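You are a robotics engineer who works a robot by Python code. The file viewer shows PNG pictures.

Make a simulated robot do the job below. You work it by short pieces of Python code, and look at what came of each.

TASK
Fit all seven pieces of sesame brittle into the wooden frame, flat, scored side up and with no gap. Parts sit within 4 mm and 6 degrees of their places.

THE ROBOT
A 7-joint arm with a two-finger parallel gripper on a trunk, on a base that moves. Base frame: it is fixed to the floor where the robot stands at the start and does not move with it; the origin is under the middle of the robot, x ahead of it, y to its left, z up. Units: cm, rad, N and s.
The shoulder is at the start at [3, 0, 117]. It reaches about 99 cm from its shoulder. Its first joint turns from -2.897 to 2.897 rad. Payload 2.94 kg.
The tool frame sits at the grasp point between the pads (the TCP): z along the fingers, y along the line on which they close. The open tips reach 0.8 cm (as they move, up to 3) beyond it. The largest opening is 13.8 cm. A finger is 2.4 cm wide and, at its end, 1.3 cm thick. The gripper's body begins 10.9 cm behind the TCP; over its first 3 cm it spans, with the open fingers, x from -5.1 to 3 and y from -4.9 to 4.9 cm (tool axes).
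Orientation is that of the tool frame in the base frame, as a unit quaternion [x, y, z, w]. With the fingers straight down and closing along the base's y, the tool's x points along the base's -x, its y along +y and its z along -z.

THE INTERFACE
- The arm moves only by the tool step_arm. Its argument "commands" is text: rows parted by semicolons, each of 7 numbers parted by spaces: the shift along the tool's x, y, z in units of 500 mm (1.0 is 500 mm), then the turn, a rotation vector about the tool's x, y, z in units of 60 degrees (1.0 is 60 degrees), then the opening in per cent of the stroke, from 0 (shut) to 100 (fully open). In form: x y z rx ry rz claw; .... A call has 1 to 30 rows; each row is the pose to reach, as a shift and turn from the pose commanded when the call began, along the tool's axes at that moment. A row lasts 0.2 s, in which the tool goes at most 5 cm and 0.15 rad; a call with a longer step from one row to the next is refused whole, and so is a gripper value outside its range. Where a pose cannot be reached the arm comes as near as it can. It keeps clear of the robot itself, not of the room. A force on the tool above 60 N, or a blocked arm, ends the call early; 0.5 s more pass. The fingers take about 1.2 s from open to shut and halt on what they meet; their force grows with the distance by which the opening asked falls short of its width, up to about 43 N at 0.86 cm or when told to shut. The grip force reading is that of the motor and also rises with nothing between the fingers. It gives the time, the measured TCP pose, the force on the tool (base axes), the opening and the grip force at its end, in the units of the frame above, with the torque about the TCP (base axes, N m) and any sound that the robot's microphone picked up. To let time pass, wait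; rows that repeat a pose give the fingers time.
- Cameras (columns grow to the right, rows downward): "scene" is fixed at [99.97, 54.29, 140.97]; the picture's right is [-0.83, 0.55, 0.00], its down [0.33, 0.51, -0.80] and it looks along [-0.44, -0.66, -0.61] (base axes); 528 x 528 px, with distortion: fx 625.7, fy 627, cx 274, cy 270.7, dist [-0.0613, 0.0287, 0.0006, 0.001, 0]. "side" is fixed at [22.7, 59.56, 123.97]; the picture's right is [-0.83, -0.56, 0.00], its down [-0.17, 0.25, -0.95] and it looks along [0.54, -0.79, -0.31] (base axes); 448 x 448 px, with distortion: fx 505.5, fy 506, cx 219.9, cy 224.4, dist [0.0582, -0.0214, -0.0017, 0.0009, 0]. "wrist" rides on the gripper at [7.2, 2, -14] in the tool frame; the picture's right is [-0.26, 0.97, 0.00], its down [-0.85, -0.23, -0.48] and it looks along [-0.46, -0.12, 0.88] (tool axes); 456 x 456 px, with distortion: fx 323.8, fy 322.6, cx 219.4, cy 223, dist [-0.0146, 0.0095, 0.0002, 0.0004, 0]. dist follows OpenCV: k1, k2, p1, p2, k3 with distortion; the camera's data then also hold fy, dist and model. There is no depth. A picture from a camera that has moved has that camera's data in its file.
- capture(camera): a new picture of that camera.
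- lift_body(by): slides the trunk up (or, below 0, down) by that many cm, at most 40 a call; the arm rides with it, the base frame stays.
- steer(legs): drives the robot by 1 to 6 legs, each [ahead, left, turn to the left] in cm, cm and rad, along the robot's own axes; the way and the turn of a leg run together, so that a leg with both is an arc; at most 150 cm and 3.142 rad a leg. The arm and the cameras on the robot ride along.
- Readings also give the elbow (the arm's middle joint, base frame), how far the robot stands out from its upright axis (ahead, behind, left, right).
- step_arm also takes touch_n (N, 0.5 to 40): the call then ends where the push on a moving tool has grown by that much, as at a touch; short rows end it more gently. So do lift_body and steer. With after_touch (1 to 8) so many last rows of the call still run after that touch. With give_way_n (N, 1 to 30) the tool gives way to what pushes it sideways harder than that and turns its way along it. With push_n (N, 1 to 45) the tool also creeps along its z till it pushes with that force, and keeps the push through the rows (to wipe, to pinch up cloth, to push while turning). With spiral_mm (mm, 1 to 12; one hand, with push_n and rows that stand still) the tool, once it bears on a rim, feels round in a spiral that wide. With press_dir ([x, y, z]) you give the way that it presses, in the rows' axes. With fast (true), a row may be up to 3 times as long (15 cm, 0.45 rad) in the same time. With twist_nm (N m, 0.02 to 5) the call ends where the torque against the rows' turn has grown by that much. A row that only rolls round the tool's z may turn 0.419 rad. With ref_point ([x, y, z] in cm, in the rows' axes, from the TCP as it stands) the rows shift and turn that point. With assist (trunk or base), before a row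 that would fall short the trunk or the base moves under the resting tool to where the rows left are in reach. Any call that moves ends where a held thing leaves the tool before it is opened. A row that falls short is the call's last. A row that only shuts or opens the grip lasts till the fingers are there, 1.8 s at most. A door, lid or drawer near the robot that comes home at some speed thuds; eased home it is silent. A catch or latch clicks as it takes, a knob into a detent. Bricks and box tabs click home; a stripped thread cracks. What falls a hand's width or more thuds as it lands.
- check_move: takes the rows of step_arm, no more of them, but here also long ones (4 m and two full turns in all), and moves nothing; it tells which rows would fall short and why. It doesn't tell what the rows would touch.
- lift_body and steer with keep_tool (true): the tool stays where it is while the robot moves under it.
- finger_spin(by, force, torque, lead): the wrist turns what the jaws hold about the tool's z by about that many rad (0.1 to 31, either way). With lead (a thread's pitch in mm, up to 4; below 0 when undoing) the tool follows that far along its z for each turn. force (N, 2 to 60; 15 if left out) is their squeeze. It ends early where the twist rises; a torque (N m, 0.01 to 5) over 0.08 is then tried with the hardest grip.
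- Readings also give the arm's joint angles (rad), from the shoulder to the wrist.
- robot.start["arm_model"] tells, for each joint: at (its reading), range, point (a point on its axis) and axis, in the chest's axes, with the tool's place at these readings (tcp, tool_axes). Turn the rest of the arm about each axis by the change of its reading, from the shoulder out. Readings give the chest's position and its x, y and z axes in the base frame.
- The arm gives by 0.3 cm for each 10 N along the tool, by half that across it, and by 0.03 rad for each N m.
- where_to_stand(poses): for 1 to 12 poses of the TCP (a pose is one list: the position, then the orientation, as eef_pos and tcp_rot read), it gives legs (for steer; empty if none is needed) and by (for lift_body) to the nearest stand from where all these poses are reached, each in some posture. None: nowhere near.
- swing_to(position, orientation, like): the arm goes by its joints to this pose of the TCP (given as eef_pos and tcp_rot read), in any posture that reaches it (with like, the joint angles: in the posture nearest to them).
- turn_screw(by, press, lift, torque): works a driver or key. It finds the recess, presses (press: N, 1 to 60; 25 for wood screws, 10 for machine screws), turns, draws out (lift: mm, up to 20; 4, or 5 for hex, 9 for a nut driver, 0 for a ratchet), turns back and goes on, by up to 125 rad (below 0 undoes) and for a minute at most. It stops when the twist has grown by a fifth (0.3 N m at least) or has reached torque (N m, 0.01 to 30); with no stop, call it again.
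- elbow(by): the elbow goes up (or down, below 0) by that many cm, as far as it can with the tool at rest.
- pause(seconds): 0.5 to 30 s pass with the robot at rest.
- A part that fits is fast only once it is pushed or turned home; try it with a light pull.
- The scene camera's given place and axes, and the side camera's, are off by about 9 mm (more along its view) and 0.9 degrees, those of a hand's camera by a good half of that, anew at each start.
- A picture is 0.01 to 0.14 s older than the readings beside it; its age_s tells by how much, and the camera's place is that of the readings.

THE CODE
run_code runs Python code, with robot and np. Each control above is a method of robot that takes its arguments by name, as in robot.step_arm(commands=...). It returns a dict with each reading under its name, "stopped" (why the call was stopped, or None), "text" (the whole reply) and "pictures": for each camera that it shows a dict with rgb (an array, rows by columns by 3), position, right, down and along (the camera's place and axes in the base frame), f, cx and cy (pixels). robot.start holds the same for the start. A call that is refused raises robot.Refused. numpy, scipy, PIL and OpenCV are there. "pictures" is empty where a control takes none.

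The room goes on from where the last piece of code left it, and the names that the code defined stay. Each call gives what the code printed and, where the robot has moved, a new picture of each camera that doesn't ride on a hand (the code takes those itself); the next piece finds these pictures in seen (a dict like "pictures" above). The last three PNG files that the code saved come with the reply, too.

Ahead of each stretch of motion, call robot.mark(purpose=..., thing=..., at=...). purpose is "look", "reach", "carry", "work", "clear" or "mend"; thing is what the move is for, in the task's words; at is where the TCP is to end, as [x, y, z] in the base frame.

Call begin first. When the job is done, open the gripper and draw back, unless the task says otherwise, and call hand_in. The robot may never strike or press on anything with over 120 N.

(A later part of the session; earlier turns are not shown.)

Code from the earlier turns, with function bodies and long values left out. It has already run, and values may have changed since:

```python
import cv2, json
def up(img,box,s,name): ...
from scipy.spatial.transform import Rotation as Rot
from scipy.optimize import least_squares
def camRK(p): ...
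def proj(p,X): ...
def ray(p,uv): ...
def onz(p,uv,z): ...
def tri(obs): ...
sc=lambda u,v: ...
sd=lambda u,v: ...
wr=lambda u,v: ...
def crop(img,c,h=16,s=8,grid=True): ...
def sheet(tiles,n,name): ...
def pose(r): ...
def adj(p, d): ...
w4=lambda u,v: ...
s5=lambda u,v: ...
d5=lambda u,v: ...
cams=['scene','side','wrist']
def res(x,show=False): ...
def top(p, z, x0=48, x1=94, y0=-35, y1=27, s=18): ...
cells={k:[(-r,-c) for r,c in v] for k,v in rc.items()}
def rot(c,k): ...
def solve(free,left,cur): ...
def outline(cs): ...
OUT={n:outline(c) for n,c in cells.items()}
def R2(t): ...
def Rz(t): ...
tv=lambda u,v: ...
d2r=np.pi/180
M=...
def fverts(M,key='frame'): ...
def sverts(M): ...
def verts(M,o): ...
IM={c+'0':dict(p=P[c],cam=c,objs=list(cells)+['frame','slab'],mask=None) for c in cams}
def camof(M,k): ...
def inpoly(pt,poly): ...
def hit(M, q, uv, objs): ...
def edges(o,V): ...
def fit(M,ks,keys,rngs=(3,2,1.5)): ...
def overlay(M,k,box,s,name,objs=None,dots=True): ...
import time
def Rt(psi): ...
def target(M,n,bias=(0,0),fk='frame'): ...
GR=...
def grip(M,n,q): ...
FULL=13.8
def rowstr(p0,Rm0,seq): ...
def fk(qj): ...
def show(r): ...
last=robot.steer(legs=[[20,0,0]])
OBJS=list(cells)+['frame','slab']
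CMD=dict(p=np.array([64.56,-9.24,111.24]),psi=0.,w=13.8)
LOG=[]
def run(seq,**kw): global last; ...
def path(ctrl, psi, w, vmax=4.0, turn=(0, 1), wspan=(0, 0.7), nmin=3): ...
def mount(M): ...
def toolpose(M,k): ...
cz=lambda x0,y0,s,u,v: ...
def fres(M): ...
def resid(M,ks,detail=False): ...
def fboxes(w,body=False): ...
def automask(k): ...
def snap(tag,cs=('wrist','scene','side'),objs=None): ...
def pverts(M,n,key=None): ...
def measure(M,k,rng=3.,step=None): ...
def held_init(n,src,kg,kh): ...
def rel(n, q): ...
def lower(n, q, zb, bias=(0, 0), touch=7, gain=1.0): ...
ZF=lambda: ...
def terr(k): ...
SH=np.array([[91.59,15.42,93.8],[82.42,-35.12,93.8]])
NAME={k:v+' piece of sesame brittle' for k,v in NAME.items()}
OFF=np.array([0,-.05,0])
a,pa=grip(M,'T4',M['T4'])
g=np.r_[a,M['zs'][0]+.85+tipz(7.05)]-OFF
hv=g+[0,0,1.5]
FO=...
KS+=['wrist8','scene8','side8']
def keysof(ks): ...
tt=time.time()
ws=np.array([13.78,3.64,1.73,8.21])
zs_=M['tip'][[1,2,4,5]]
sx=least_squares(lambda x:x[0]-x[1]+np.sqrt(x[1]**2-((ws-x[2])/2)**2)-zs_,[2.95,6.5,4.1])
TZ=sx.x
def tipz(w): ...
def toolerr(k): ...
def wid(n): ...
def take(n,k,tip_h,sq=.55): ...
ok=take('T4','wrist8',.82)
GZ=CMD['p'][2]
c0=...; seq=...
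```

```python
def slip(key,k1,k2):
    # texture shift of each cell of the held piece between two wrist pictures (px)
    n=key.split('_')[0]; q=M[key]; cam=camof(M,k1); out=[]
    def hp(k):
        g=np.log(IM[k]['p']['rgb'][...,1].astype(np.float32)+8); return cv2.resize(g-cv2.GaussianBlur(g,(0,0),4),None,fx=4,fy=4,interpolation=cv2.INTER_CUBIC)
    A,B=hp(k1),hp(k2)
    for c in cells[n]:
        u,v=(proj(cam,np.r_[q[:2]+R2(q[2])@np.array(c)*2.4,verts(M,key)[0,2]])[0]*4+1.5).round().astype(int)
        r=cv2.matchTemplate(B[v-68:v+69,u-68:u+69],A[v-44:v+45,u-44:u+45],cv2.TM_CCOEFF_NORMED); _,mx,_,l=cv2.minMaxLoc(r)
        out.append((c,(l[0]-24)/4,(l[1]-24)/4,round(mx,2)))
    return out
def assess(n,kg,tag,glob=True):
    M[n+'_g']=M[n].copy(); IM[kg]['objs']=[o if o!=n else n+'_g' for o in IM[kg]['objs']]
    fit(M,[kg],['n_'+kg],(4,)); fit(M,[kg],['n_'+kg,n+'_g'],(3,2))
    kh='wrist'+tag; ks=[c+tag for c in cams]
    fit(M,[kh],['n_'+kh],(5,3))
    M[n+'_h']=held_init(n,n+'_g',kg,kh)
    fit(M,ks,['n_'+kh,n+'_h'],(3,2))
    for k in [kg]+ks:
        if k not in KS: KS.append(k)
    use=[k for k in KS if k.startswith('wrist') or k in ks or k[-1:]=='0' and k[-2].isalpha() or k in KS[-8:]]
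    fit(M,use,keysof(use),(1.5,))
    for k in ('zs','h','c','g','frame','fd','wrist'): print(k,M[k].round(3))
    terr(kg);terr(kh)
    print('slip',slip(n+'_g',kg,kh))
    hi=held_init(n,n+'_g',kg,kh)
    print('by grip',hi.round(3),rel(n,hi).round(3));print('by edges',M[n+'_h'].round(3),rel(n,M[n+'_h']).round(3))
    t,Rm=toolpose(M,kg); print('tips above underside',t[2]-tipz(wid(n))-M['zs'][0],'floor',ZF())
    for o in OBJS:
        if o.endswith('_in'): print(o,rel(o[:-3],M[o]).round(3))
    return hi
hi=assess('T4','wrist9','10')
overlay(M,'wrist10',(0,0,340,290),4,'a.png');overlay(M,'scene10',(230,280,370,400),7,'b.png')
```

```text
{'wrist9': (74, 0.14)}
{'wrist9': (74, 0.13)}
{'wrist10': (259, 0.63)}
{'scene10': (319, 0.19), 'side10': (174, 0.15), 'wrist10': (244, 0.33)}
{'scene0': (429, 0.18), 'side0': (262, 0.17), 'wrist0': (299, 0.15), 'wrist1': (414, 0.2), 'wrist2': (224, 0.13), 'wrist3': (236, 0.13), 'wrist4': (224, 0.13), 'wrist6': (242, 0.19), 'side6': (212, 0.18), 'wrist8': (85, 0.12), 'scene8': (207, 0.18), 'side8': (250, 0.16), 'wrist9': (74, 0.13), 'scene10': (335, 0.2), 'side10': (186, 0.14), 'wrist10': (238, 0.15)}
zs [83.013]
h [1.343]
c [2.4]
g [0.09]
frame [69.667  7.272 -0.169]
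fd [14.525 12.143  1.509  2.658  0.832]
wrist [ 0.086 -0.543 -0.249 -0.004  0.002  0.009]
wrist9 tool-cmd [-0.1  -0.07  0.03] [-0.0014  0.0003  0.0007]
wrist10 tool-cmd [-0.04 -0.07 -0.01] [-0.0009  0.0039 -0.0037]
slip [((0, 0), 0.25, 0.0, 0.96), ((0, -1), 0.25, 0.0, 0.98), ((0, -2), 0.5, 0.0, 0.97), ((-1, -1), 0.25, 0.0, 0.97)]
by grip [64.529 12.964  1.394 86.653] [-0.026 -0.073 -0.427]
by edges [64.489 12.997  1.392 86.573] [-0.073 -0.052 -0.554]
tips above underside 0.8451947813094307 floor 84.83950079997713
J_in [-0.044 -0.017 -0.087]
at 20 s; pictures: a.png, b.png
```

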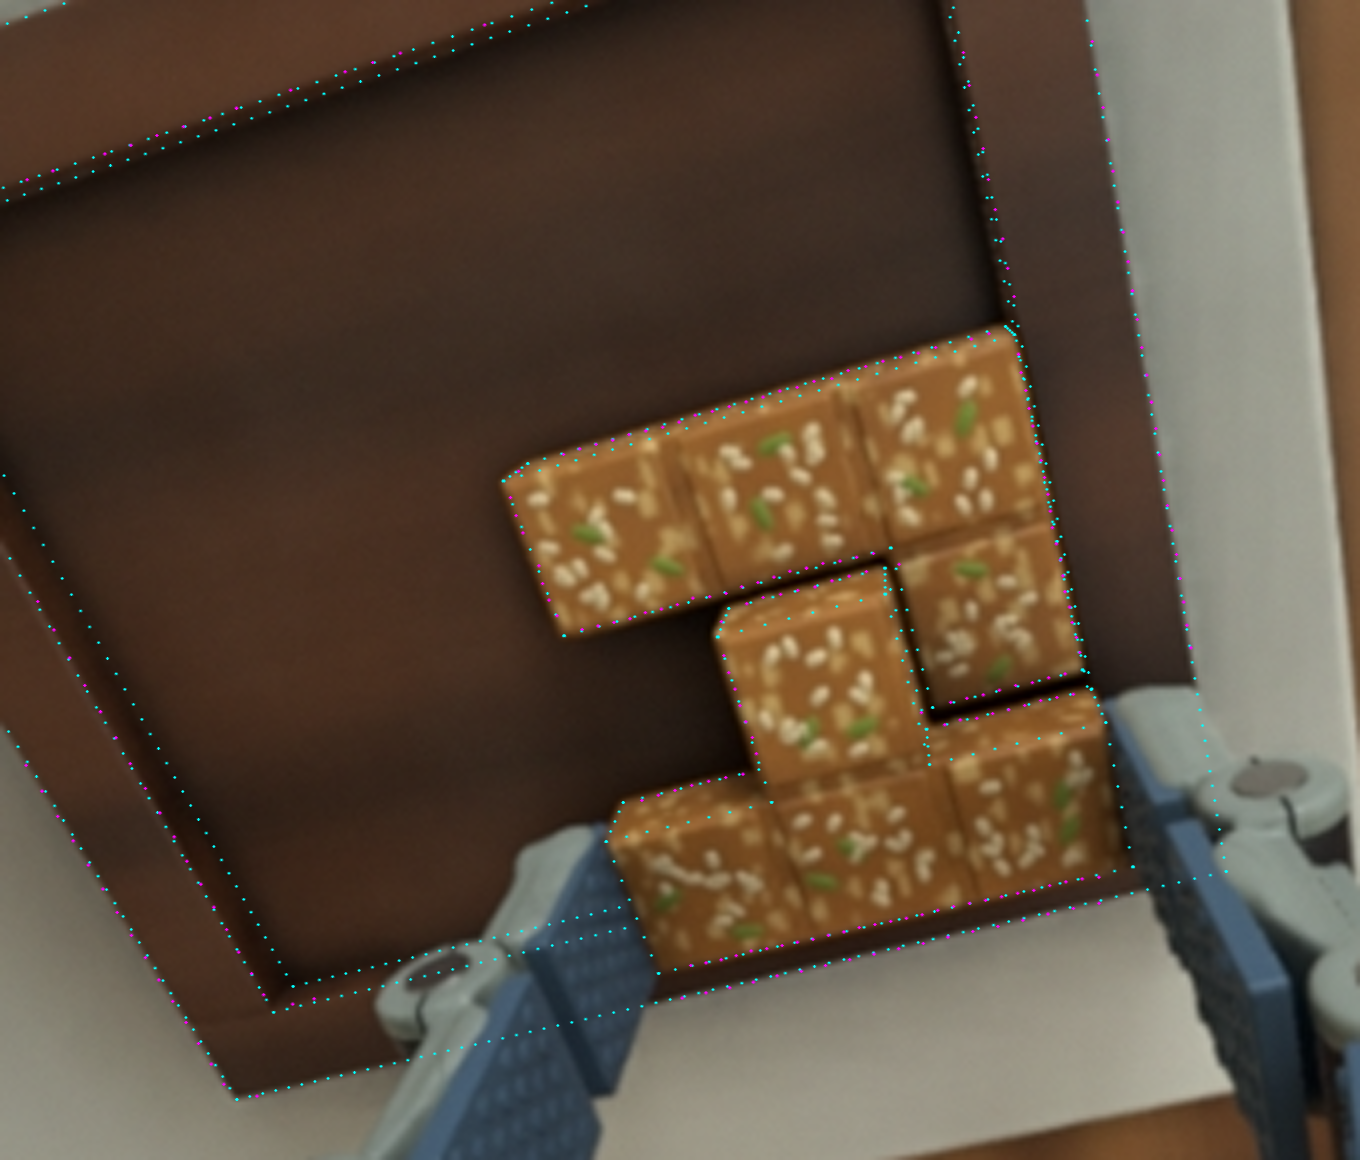

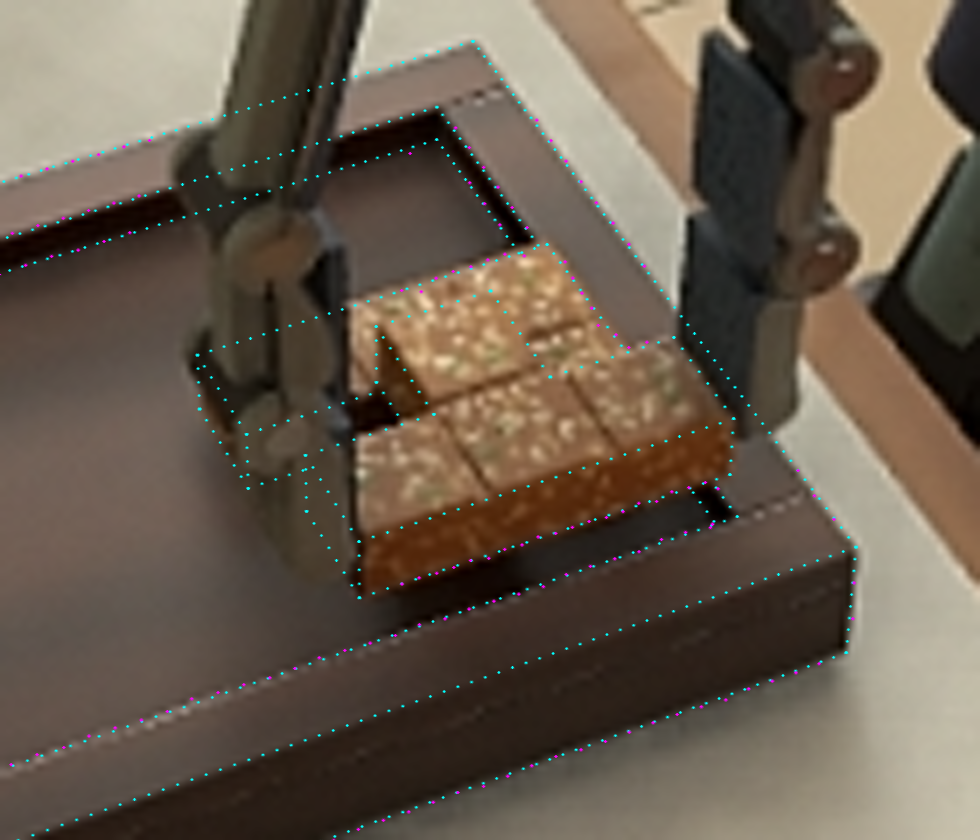

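```python
q=(M['T4_h']*.5+hi*.5)
lower('T4',q,ZF()+.04,bias=(-.02,.01))
def seated(n,tag):
    M[n+'_s']=np.r_[target(M,n),ZF()+DROP]; snap(tag,objs=OBJS+[n+'_s'])
    fit(M,['wrist'+tag],['n_wrist'+tag],(5,3))
    fit(M,[c+tag for c in cams],['n_wrist'+tag,n+'_s'],(3,2,1.5)); print(rel(n,M[n+'_s']).round(3),'above floor',M[n+'_s'][3]-ZF()); terr('wrist'+tag)
    overlay(M,'wrist'+tag,(60,40,380,340),4,'a.png');overlay(M,'scene'+tag,(170,270,370,430),6,'b.png')
DROP=0
seated('T4','11'); print(slip('T4_g','wrist9','wrist11'), last['torque'])
```

```text
shift [ 0.036  0.068 -1.733] turn 0.49
t 21.9 stopped None cmd [66.95 12.71 88.55] 80.8 err [0.11 0.11 0.1 ] [ 0.0013 -0.0015 -0.0047] F [0.1, 0.2, 0.0] w 7.09 gf 25.0 q [-0.178, 0.649, 0.129, 1.941, -0.145, 0.562, -1.004] []
{'wrist11': (204, 0.2)}
{'scene11': (274, 0.21), 'side11': (165, 0.13), 'wrist11': (202, 0.14)}
[-0.004  0.085 -0.046] above floor 0.0604381048623992
wrist11 tool-cmd [ 0.01 -0.02  0.03] [ 0.0003 -0.0012 -0.004 ]
[((0, 0), 0.25, 0.0, 0.96), ((0, -1), 0.25, 0.0, 0.98), ((0, -2), 0.5, 0.0, 0.97), ((-1, -1), 0.25, 0.0, 0.97)] [-0.04, 0.07, 0.0]
at 22 s; pictures: scene, side, a.png, b.png
```

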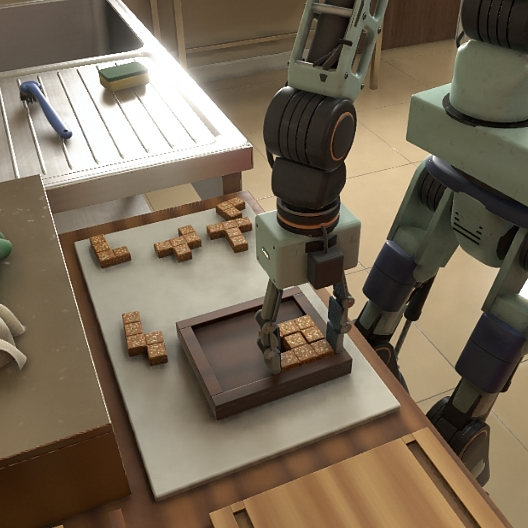

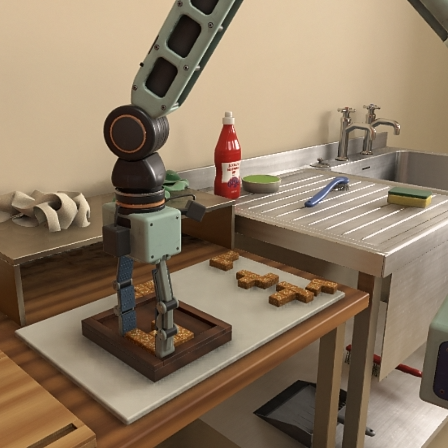

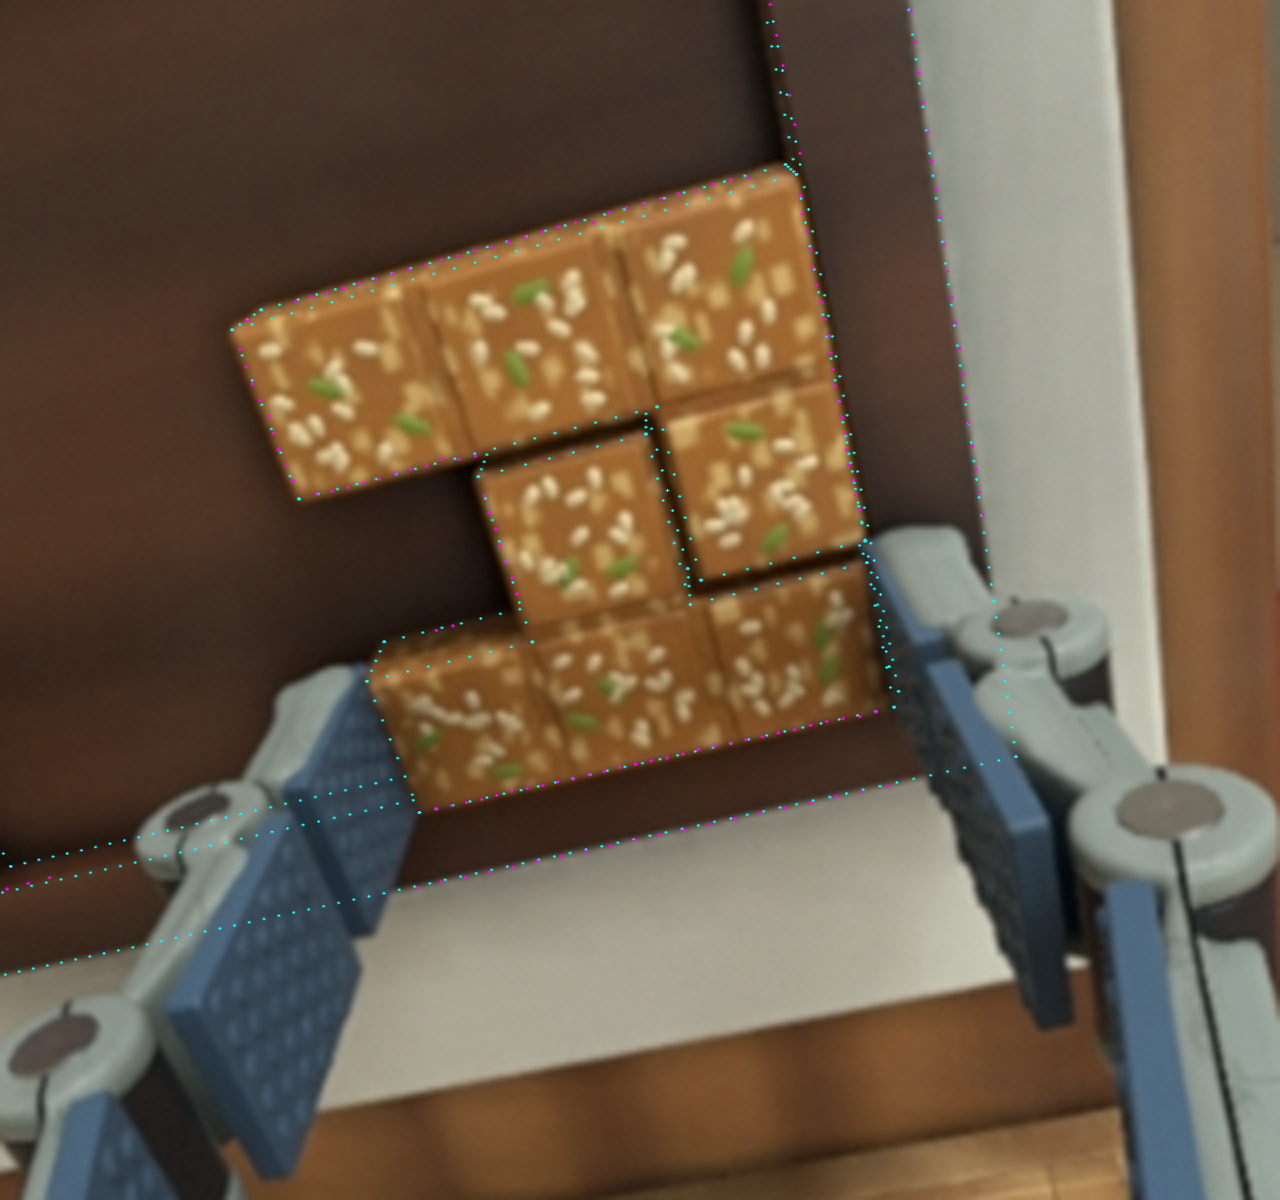

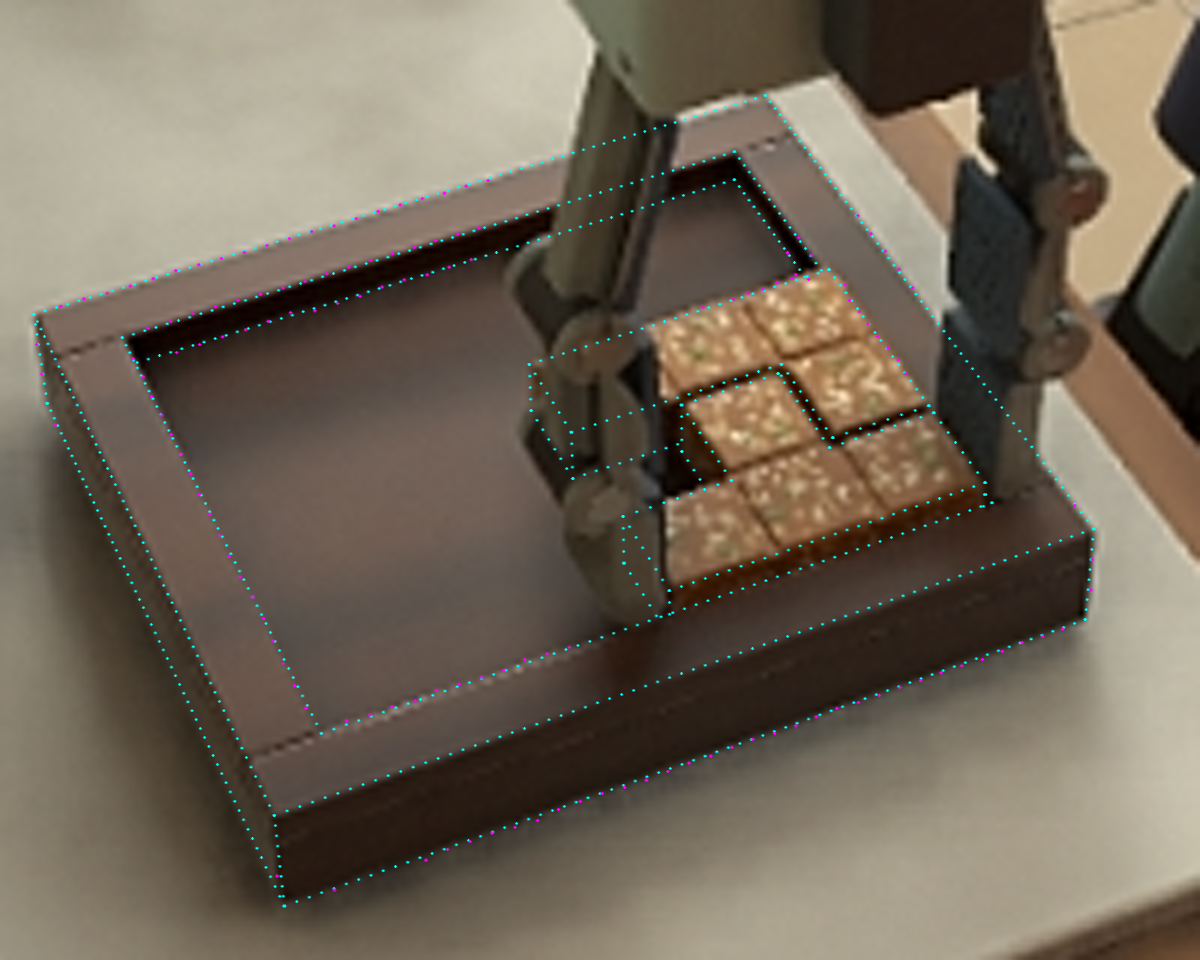

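```python
GR['F']=((-1,-.86),np.pi/2,3)
def release(n,w):
    robot.mark(purpose='clear',thing=NAME[n],at=(CMD['p']+[0,0,3]).round(2).tolist())
    run([(CMD['p'],CMD['psi'],w)])
    M[n+'_in']=M[n+'_s'][:3].copy(); OBJS.append(n+'_in')
def reach(n,tag,w,tip_h,up_=8,**kw):
    a,pa=grip(M,n,M[n]); g=np.r_[a,M['zs'][0]+tip_h+tipz(wid(n))]-OFF
    robot.mark(purpose='reach',thing=NAME[n],at=g.round(2).tolist())
    c0=CMD['p']; hv=g+[0,0,2.2-tip_h]
    kw={**dict(vmax=3.5,wspan=(.12,.6),turn=(.12,.88)),**kw}
    seq=path([c0+[0,0,5],c0+[0,0,up_],hv+[0,0,7],hv],pa,w,**kw)
    txt=robot.check_move(commands=rowstr(CMD['p'],Rt(CMD['psi']),[(p,Rt(a),w) for p,a,w in seq]))['text']; print(len(seq),txt)
    assert txt.startswith('every row')
    run(seq); snap(tag)
    ks=[c+tag for c in cams]
    fit(M,['wrist'+tag],['n_wrist'+tag],(5,3))
    fit(M,ks,['n_wrist'+tag,OBJS[-1]],(2,1.5)); terr('wrist'+tag); print(OBJS[-1],rel(OBJS[-1][:-3],M[OBJS[-1]]))
    KS.extend(ks)
    overlay(M,'wrist'+tag,(0,0,456,456),2,'a.png')
    up(IM['scene'+tag]['p']['rgb'],(170,270,370,430),5,'b.png')
OFF=np.array([-.03,-.05,.01])
release('T4',7.9)
reach('F','12',7.9,.45)
```

```text
t 22.4 stopped None cmd [66.95 12.71 88.55] 80.8 err [ 0.06  0.08 -0.14] [0.     0.     0.0009] F [-0.5, 0.1, -0.3] w 7.94 gf 0.2 q [-0.178, 0.651, 0.129, 1.941, -0.147, 0.56, -1.005] []
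13 every row is in reach
t 25.5 stopped None cmd [ 68.02 -19.07  87.98] 81.8 err [ 0.11  0.09 -0.1 ] [-0.0028  0.0002  0.0027] F [0.2, -0.8, 0.0] w 7.94 gf 0.0 q [0.476, 0.716, 0.099, 1.822, -0.12, 0.609, -1.731] []
{'wrist12': (276, 0.23)}
{'scene12': (352, 0.19), 'side12': (226, 0.15), 'wrist12': (258, 0.2)}
wrist12 tool-cmd [0.02 0.06 0.02] [-0.0041  0.0019  0.0022]
T4_in [-0.03923113  0.16900744 -3.09057887]
at 25 s; pictures: scene, side, a.png, b.png
```

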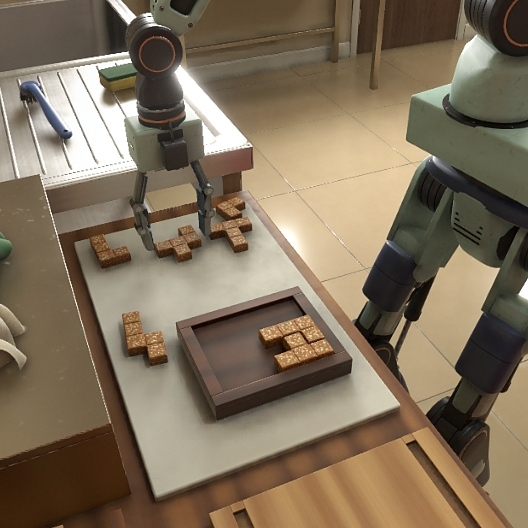

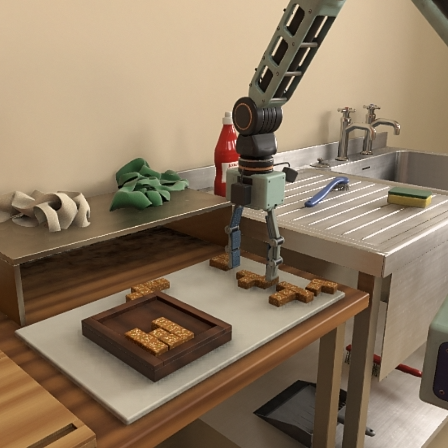

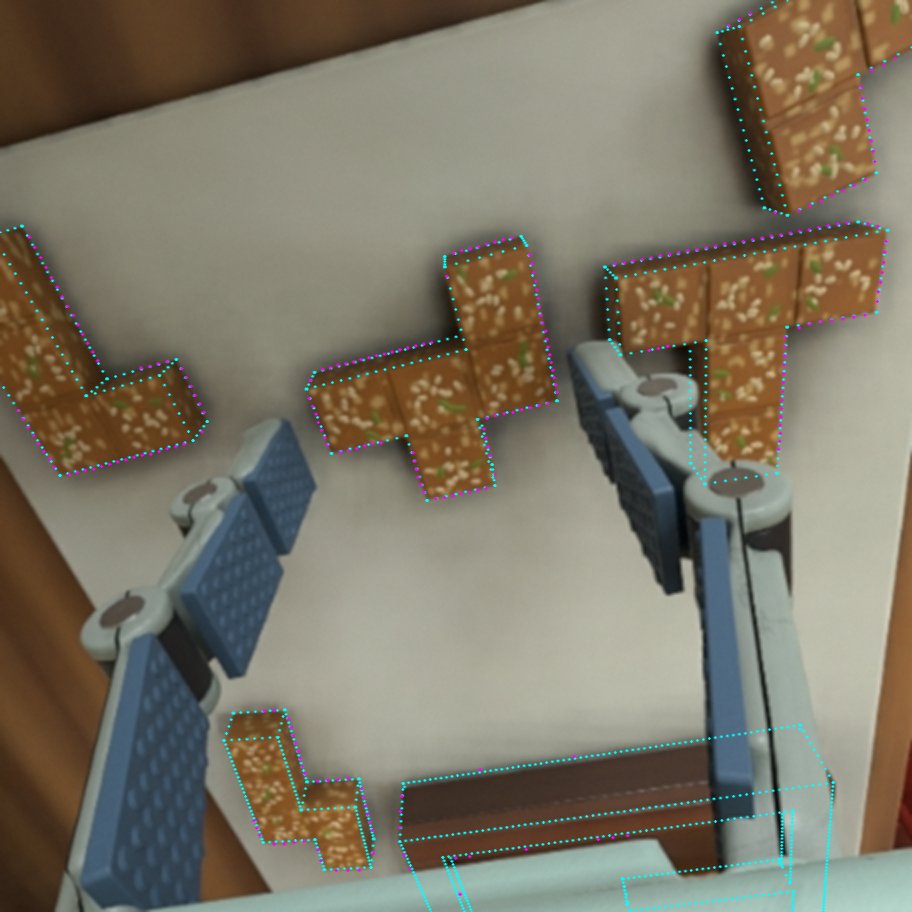

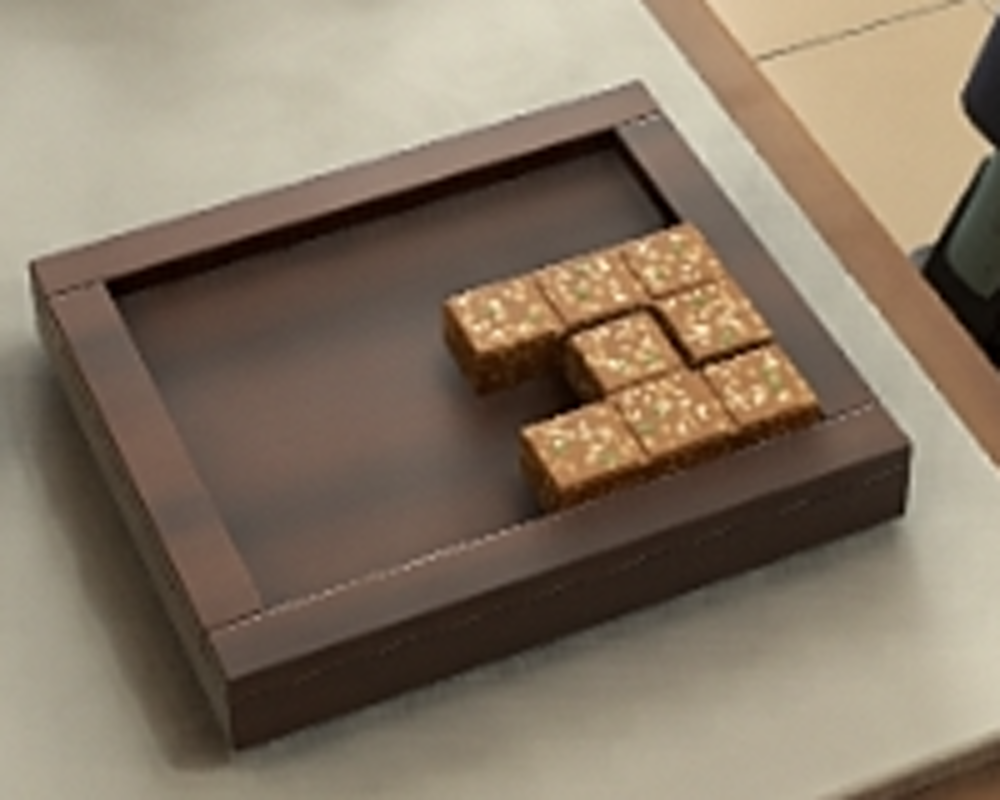

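```python
_automask=automask
def automask(k):
    _automask(k)
    if IM[k]['cam']=='wrist': IM[k]['mask'][415:,:]=1
for k in IM:
    if k.startswith('wrist') and IM[k]['mask'] is not None: IM[k]['mask'][415:,:]=1
M['T4_in']=M['T4_s'][:3].copy()
print({k:{o:len(g[0]) for o,g in IM[k]['meas'].items()} for k in ('scene12','side12')})
use=[k for k in KS if k.startswith('wrist')]+['scene0','side0']
fit(M,use,[k for k in keysof(use) if k!='T4_in'],(1.5,)); terr('wrist12')
a,pa=grip(M,'F',M['F'])
for o in ('F','T5'): print(o,((verts(M,o)[:len(OUT[o][0])]-np.r_[a,0])@Rt(pa))[:,:2].round(2).tolist())
overlay(M,'scene12',(230,280,370,400),7,'b.png');overlay(M,'side12',(100,295,220,380),8,'a.png')
```

```text
{'scene12': {'N': 46, 'J_in': 27, 'L': 27, 'F': 29, 'T5': 19, 'V': 4, 'frame': 191, 'T4_in': 9}, 'side12': {'N': 9, 'J_in': 13, 'L': 5, 'F': 15, 'T5': 21, 'V': 4, 'frame': 153, 'T4_in': 6}}
{'wrist0': (297, 0.16), 'wrist1': (412, 0.21), 'wrist2': (224, 0.14), 'wrist3': (234, 0.13), 'wrist4': (223, 0.14), 'wrist6': (241, 0.18), 'wrist8': (87, 0.11), 'wrist9': (74, 0.13), 'wrist10': (244, 0.16), 'wrist12': (237, 0.14), 'scene0': (430, 0.19), 'side0': (264, 0.19)}
wrist12 tool-cmd [ 0.03  0.06 -0.02] [-0.0029  0.0005  0.0028]
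F [[3.85, 3.51], [3.85, 1.29], [1.45, 1.29], [1.45, -3.51], [-0.78, -3.51], [-0.78, -1.11], [-3.18, -1.11], [-3.18, 1.11], [-0.78, 1.11], [-0.78, 3.51]]
T5 [[1.89, 12.65], [2.42, 5.64], [0.2, 5.47], [0.02, 7.87], [-4.77, 7.51], [-4.94, 9.73], [-0.15, 10.09], [-0.33, 12.48]]
at 25 s; pictures: b.png, a.png
```

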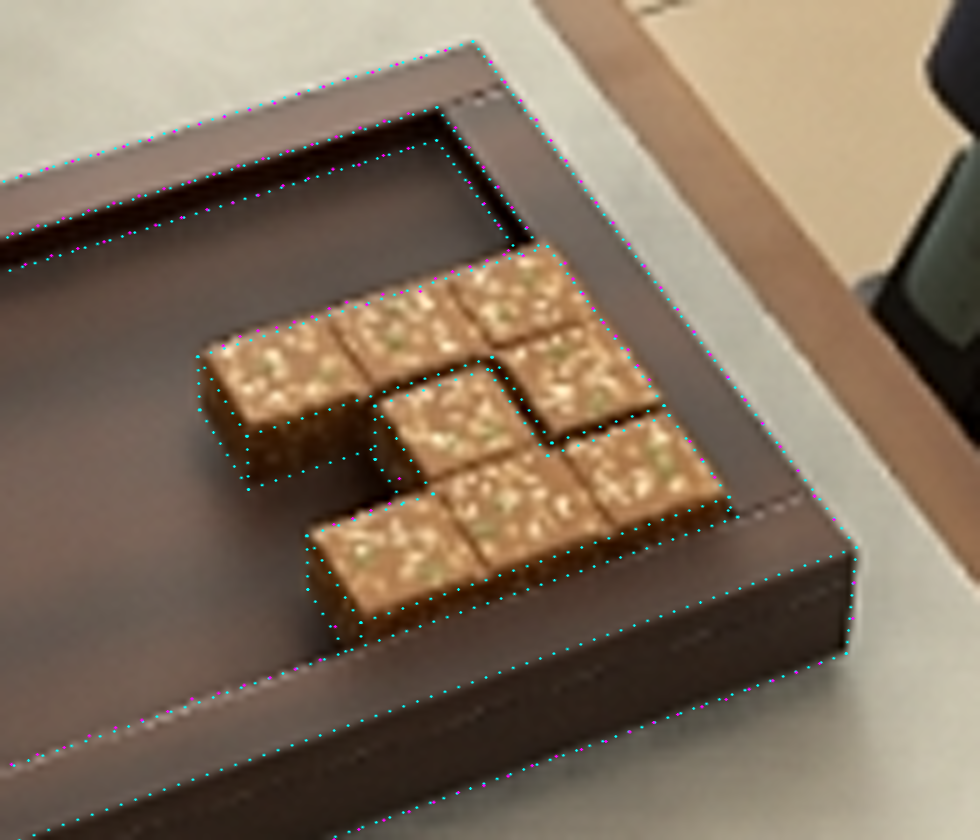

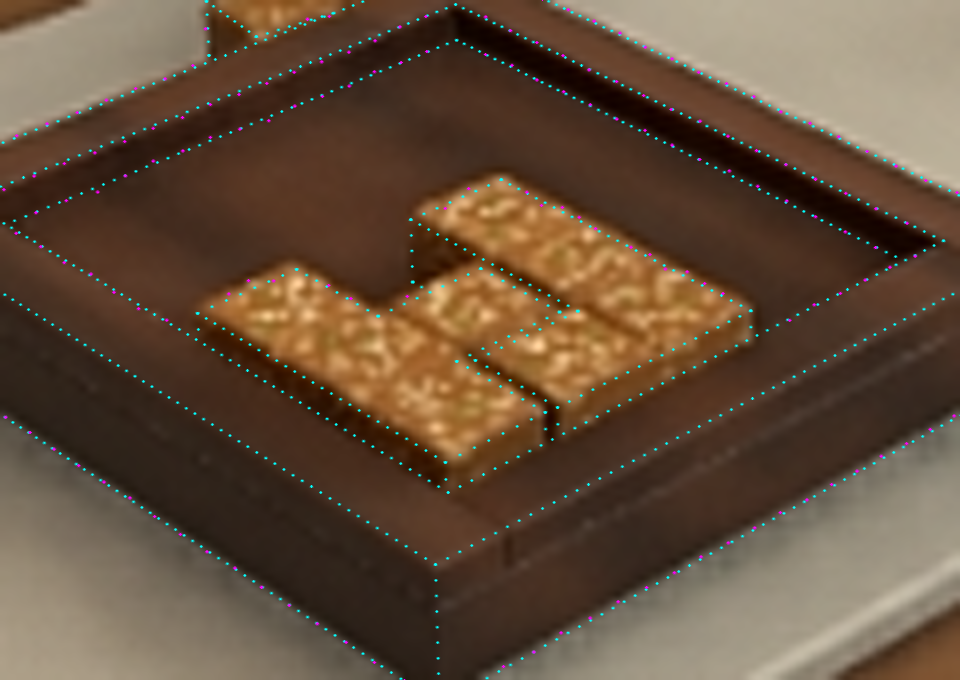

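```python
def take(n,k,tip_h,sq=.55,side=0.):
    e,ey=toolerr(k); a,pa=grip(M,n,M[n]); g=np.r_[a,M['zs'][0]+tip_h+tipz(wid(n))]-e*[.8,.8,.5]+Rt(pa)[:,1]*side; ps=pa-ey*.5
    c0=CMD['p'].copy(); d=g-c0; w=CMD['w']
    seq=[(c0+d*[1,1,f],ps,w) for f in (.25,.7,1,1)]+[(g,ps,wid(n)-sq)]
    run(seq)
    return abs(last['grip_width']-wid(n))<.35 and last['grasp_force']>10 and abs(last['wrist_force'][2])<4
def carry(n,tag,bias=(0,0),up_=8,**kw):
    b,pb=grip(M,n,target(M,n,bias))
    seat=np.r_[b,CMD['p'][2]+1.86]-OFF; hov=seat+[0,0,1.8]
    robot.mark(purpose='carry',thing=NAME[n],at=seat.round(2).tolist())
    c0=CMD['p']; kw={**dict(vmax=3.3,turn=(.12,.92)),**kw}
    seq=path([c0+[0,0,6],c0+[0,0,up_],hov+[0,0,4],hov],pb,CMD['w'],**kw)
    txt=robot.check_move(commands=rowstr(CMD['p'],Rt(CMD['psi']),[(p,Rt(a),w) for p,a,w in seq]))['text']; print(len(seq),txt)
    print([(round(float(np.linalg.norm((p-c0)[:2])),1),round(float(p[2]-c0[2]),1),round(a/d2r)) for p,a,w in seq])
    assert txt.startswith('every row')
    run(seq); OBJS.remove(n); M[n+'_h']=np.r_[target(M,n),ZF()+1.8]; snap(tag,objs=OBJS+[n+'_h'])
ok=take('F','wrist12',.45,side=-.13); snap('13',('wrist',))
if ok: carry('F','14',up_=9)
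overlay(M,'wrist13',(0,0,456,456),2,'c.png')
```

```text
t 27.0 stopped None cmd [ 68.11 -19.19  86.22] 81.7 err [ 0.08  0.06 -0.1 ] [-0.0013  0.0015  0.004 ] F [-0.6, 0.1, 0.1] w 7.06 gf 25.0 q [0.473, 0.754, 0.094, 1.813, -0.127, 0.579, -1.728] []
26 would fall short: row 24, 25, 26 (row 24: joint 7 at its end (1 is at the shoulder); short by 0.1 cm and 0.471 rad; another posture of the arm reaches the last pose; with assist the robot looks for a place from which the rows are in reach)
[(0.0, 1.3, 82), (0.4, 3.6, 81), (1.0, 4.5, 72), (1.7, 5.3, 64), (2.7, 5.8, 56), (3.6, 6.2, 48), (4.7, 6.5, 40), (5.7, 6.8, 31), (6.8, 6.9, 23), (7.8, 7.0, 15), (8.9, 7.1, 7), (10.0, 7.2, -2), (11.0, 7.2, -10), (12.1, 7.1, -18), (13.2, 7.1, -26), (14.2, 7.0, -35), (15.3, 6.9, -43), (16.4, 6.8, -51), (17.4, 6.6, -59), (18.5, 6.4, -68), (19.5, 6.2, -76), (20.6, 5.9, -84), (21.6, 5.6, -92), (22.4, 5.3, -99), (23.8, 4.3, -100), (24.0, 3.6, -100)]
Traceback (most recent call last):
  File "code28", line 19, in <module>
    if ok: carry('F','14',up_=9)
           ~~~~~^^^^^^^^^^^^^^^^
  File "code28", line 16, in carry
    assert txt.startswith('every row')
           ~~~~~~~~~~~~~~^^^^^^^^^^^^^
AssertionError
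at 27 s; pictures: scene, side
```

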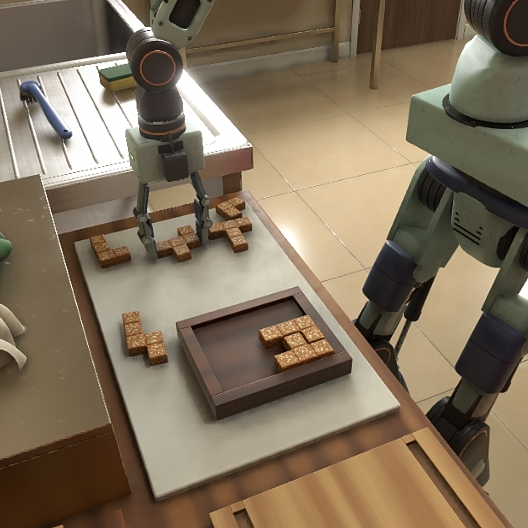

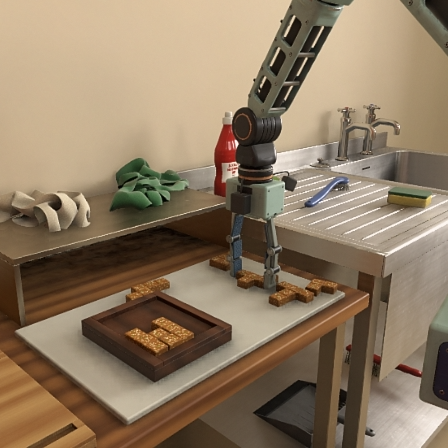

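```python
def rows(seq):
    Rm0=Rt(CMD['psi'])
    return '; '.join(' '.join('%.6f'%x for x in list(Rm0.T@(np.array(p)-CMD['p'])/50)+[0,0,-(a-CMD['psi'])/(np.pi/3)])+' %.2f'%np.clip(w/FULL*100,0,100) for p,a,w in seq)
def run(seq,**kw):
    global last
    last=robot.step_arm(commands=rows(seq),**kw)
    CMD.update(p=np.array(seq[-1][0],float),psi=seq[-1][1],w=seq[-1][2])
    t,Rm=pose(last); e=Rot.from_matrix(Rm@Rt(CMD['psi']).T).as_rotvec()
    LOG.append((dict(CMD),last))
    print('t',last['time'],'stopped',last['stopped'],'cmd',CMD['p'].round(2),round(CMD['psi']/d2r,1),'err',(t-CMD['p']).round(2),e.round(4),'F',last['wrist_force'],'w',last['grip_width'],'gf',last['grasp_force'],'q',last['joint angles'],[l for l in last['text'].split('\n') if 'sound' in l or 'heard' in l])
def checked(seq):
    txt=robot.check_move(commands=rows(seq))['text']; print(len(seq),txt); assert txt.startswith('every row')
def carry(n,tag,bias=(0,0),up_=8,**kw):
    b,pb=grip(M,n,target(M,n,bias))
    seat=np.r_[b,CMD['p'][2]+1.86]-OFF; hov=seat+[0,0,1.8]
    robot.mark(purpose='carry',thing=NAME[n],at=seat.round(2).tolist())
    c0=CMD['p']; kw={**dict(vmax=3.3,turn=(.12,.92)),**kw}
    seq=path([c0+[0,0,6],c0+[0,0,up_],hov+[0,0,4],hov],pb,CMD['w'],**kw)
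    checked(seq)
    run(seq); OBJS.remove(n); M[n+'_h']=np.r_[target(M,n),ZF()+1.8]; snap(tag,objs=OBJS+[n+'_h'])
carry('F','14',up_=8,turn=(.08,.96))
hi=assess('F','wrist13','14')
overlay(M,'wrist14',(0,0,456,400),3,'a.png');overlay(M,'scene14',(170,270,370,430),5,'b.png')
```

```text
26 every row is in reach
t 32.7 stopped None cmd [68.05  4.83 89.87] -99.7 err [-0.05  0.04  0.03] [-0.0013  0.0015  0.0001] F [0.5, 0.9, 0.1] w 7.06 gf 25.4 q [-0.59, 0.698, -0.6, 1.958, 0.618, 0.674, 1.339] []
{'wrist13': (211, 0.16)}
{'wrist13': (207, 0.14)}
{'wrist14': (336, 0.4)}
{'scene14': (227, 0.2), 'side14': (150, 0.21), 'wrist14': (342, 0.34)}
{'scene0': (432, 0.18), 'side0': (264, 0.16), 'wrist0': (300, 0.15), 'wrist1': (417, 0.2), 'wrist2': (224, 0.14), 'wrist3': (237, 0.13), 'wrist4': (223, 0.13), 'wrist6': (241, 0.19), 'wrist8': (90, 0.11), 'wrist9': (74, 0.13), 'wrist10': (243, 0.21), 'scene12': (351, 0.18), 'side12': (229, 0.15), 'wrist12': (239, 0.14), 'wrist13': (197, 0.12), 'scene14': (228, 0.19), 'side14': (162, 0.17), 'wrist14': (303, 0.2)}
zs [82.984]
h [1.344]
c [2.404]
g [0.089]
frame [69.67   7.281 -0.169]
fd [14.54  12.141  1.513  2.676  0.814]
wrist [ 0.063 -0.541 -0.245 -0.004  0.001  0.009]
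wrist13 tool-cmd [0.02 0.03 0.02] [-0.0029  0.0015  0.0035]
wrist14 tool-cmd [-0.01  0.05 -0.01] [-0.0027  0.0017  0.0009]
slip [((0, -1), -0.25, 0.5, 0.95), ((-1, 0), -0.25, 0.5, 0.94), ((-1, -1), -0.25, 0.5, 0.94), ((-2, -1), -0.25, 0.5, 0.95), ((-2, -2), -0.25, 0.5, 0.96)]
by grip [65.311  3.23  -3.31  86.605] [-0.013  0.084  0.017]
by edges [65.28   3.184 -3.3   86.565] [-0.06   0.062  0.591]
tips above underside 0.47937588229966366 floor 84.84523204933926
J_in [-0.051 -0.011  0.004]
T4_in [0.016 0.075 0.088]
at 33 s; pictures: scene, side, a.png, b.png
```

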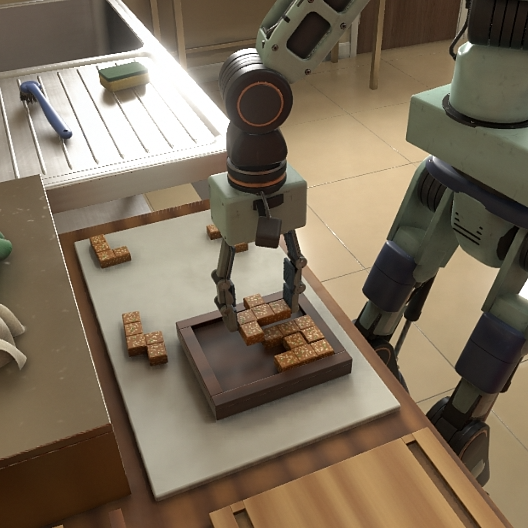

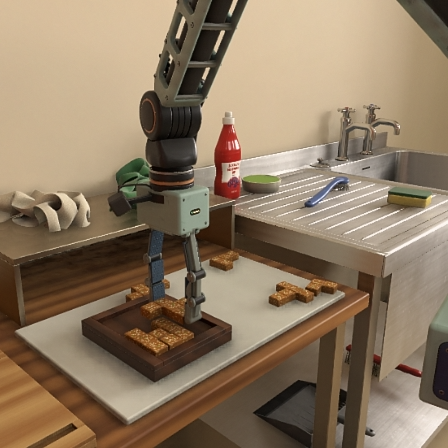

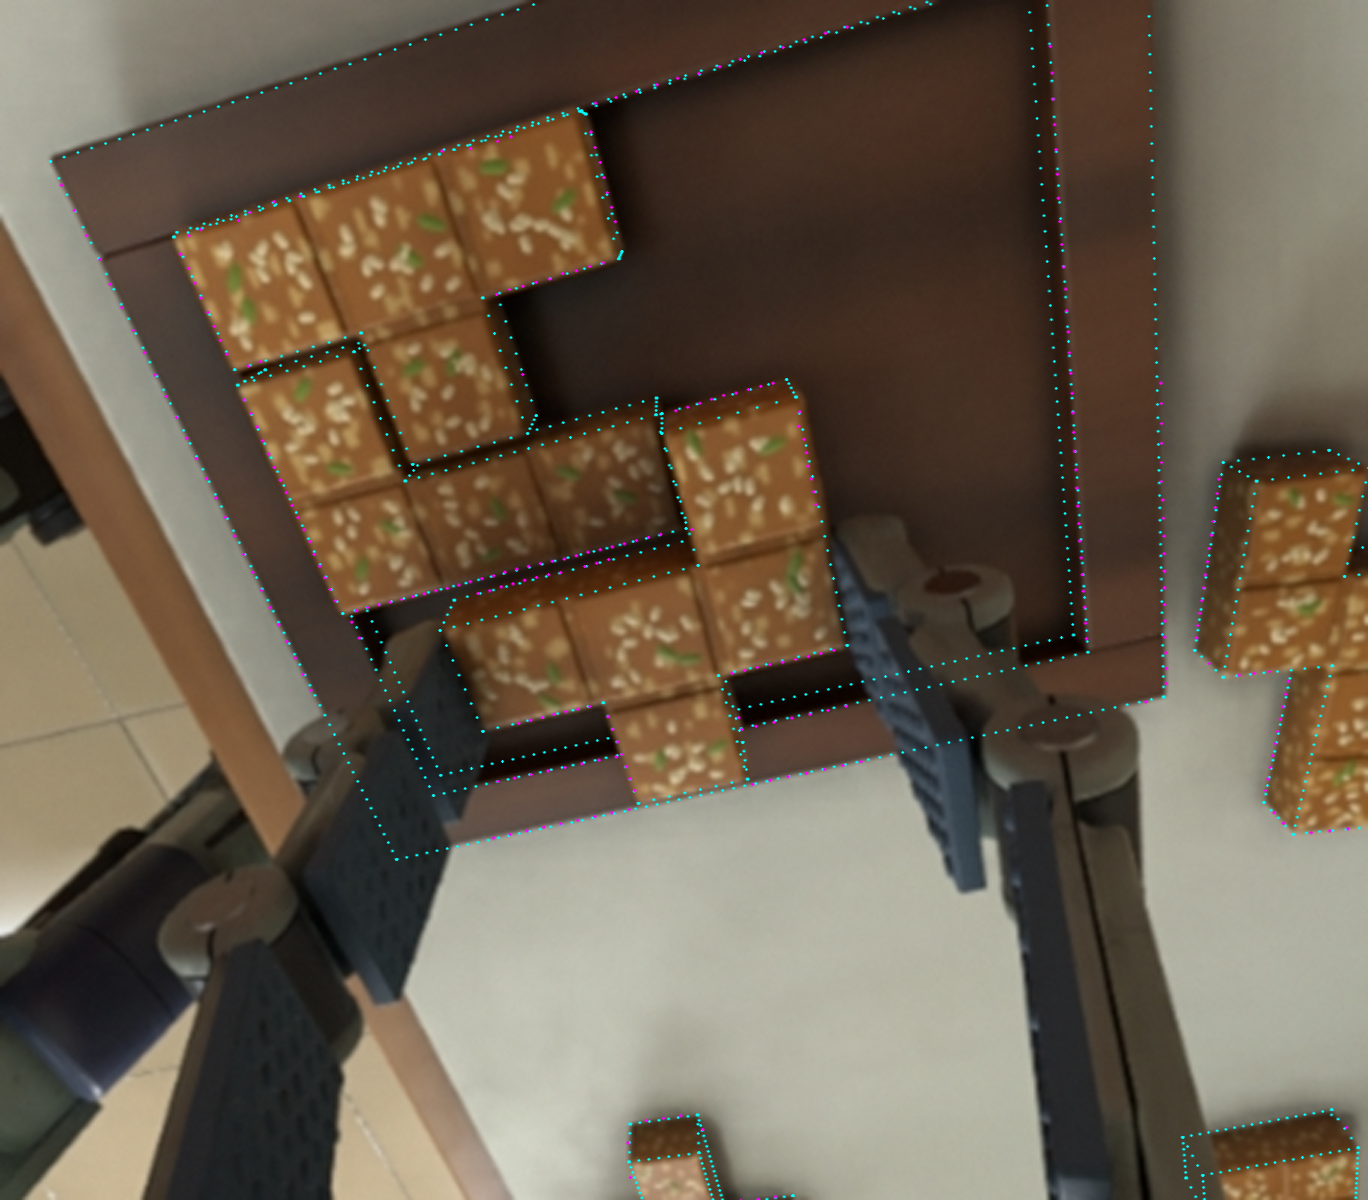

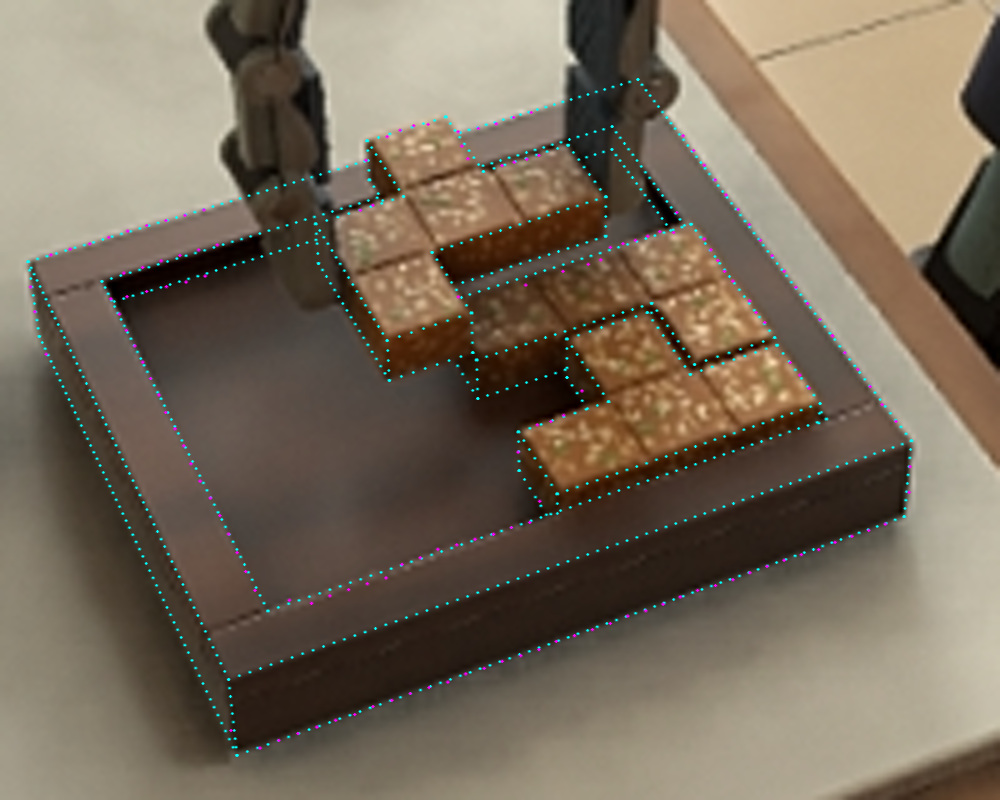

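```python
q=(M['F_h']*.35+hi*.65)
lower('F',q,ZF()+.01,bias=(0,0))
seated('F','15'); print(slip('F_g','wrist13','wrist15'), last['torque'])
```

```text
shift [ 0.015 -0.078 -1.736] turn -0.22
t 33.9 stopped None cmd [68.07  4.76 88.14] -99.9 err [-0.03  0.01  0.08] [-0.0015 -0.0013 -0.0018] F [0.0, -0.1, 1.4] w 7.06 gf 25.3 q [-0.565, 0.731, -0.572, 1.957, 0.648, 0.642, 1.319] []
{'wrist15': (330, 0.39)}
{'scene15': (231, 0.17), 'side15': (155, 0.16), 'wrist15': (274, 0.24)}
[-0.015 -0.087  0.189] above floor 0.12394119059014486
wrist15 tool-cmd [0.   0.   0.13] [-0.002   0.0004 -0.0033]
[((0, -1), -0.25, 0.5, 0.95), ((-1, 0), -0.25, 0.5, 0.94), ((-1, -1), -0.25, 0.5, 0.94), ((-2, -1), -0.25, 0.5, 0.95), ((-2, -2), -0.25, 0.5, 0.96)] [0.03, -0.08, -0.02]
at 34 s; pictures: scene, side, a.png, b.png
```

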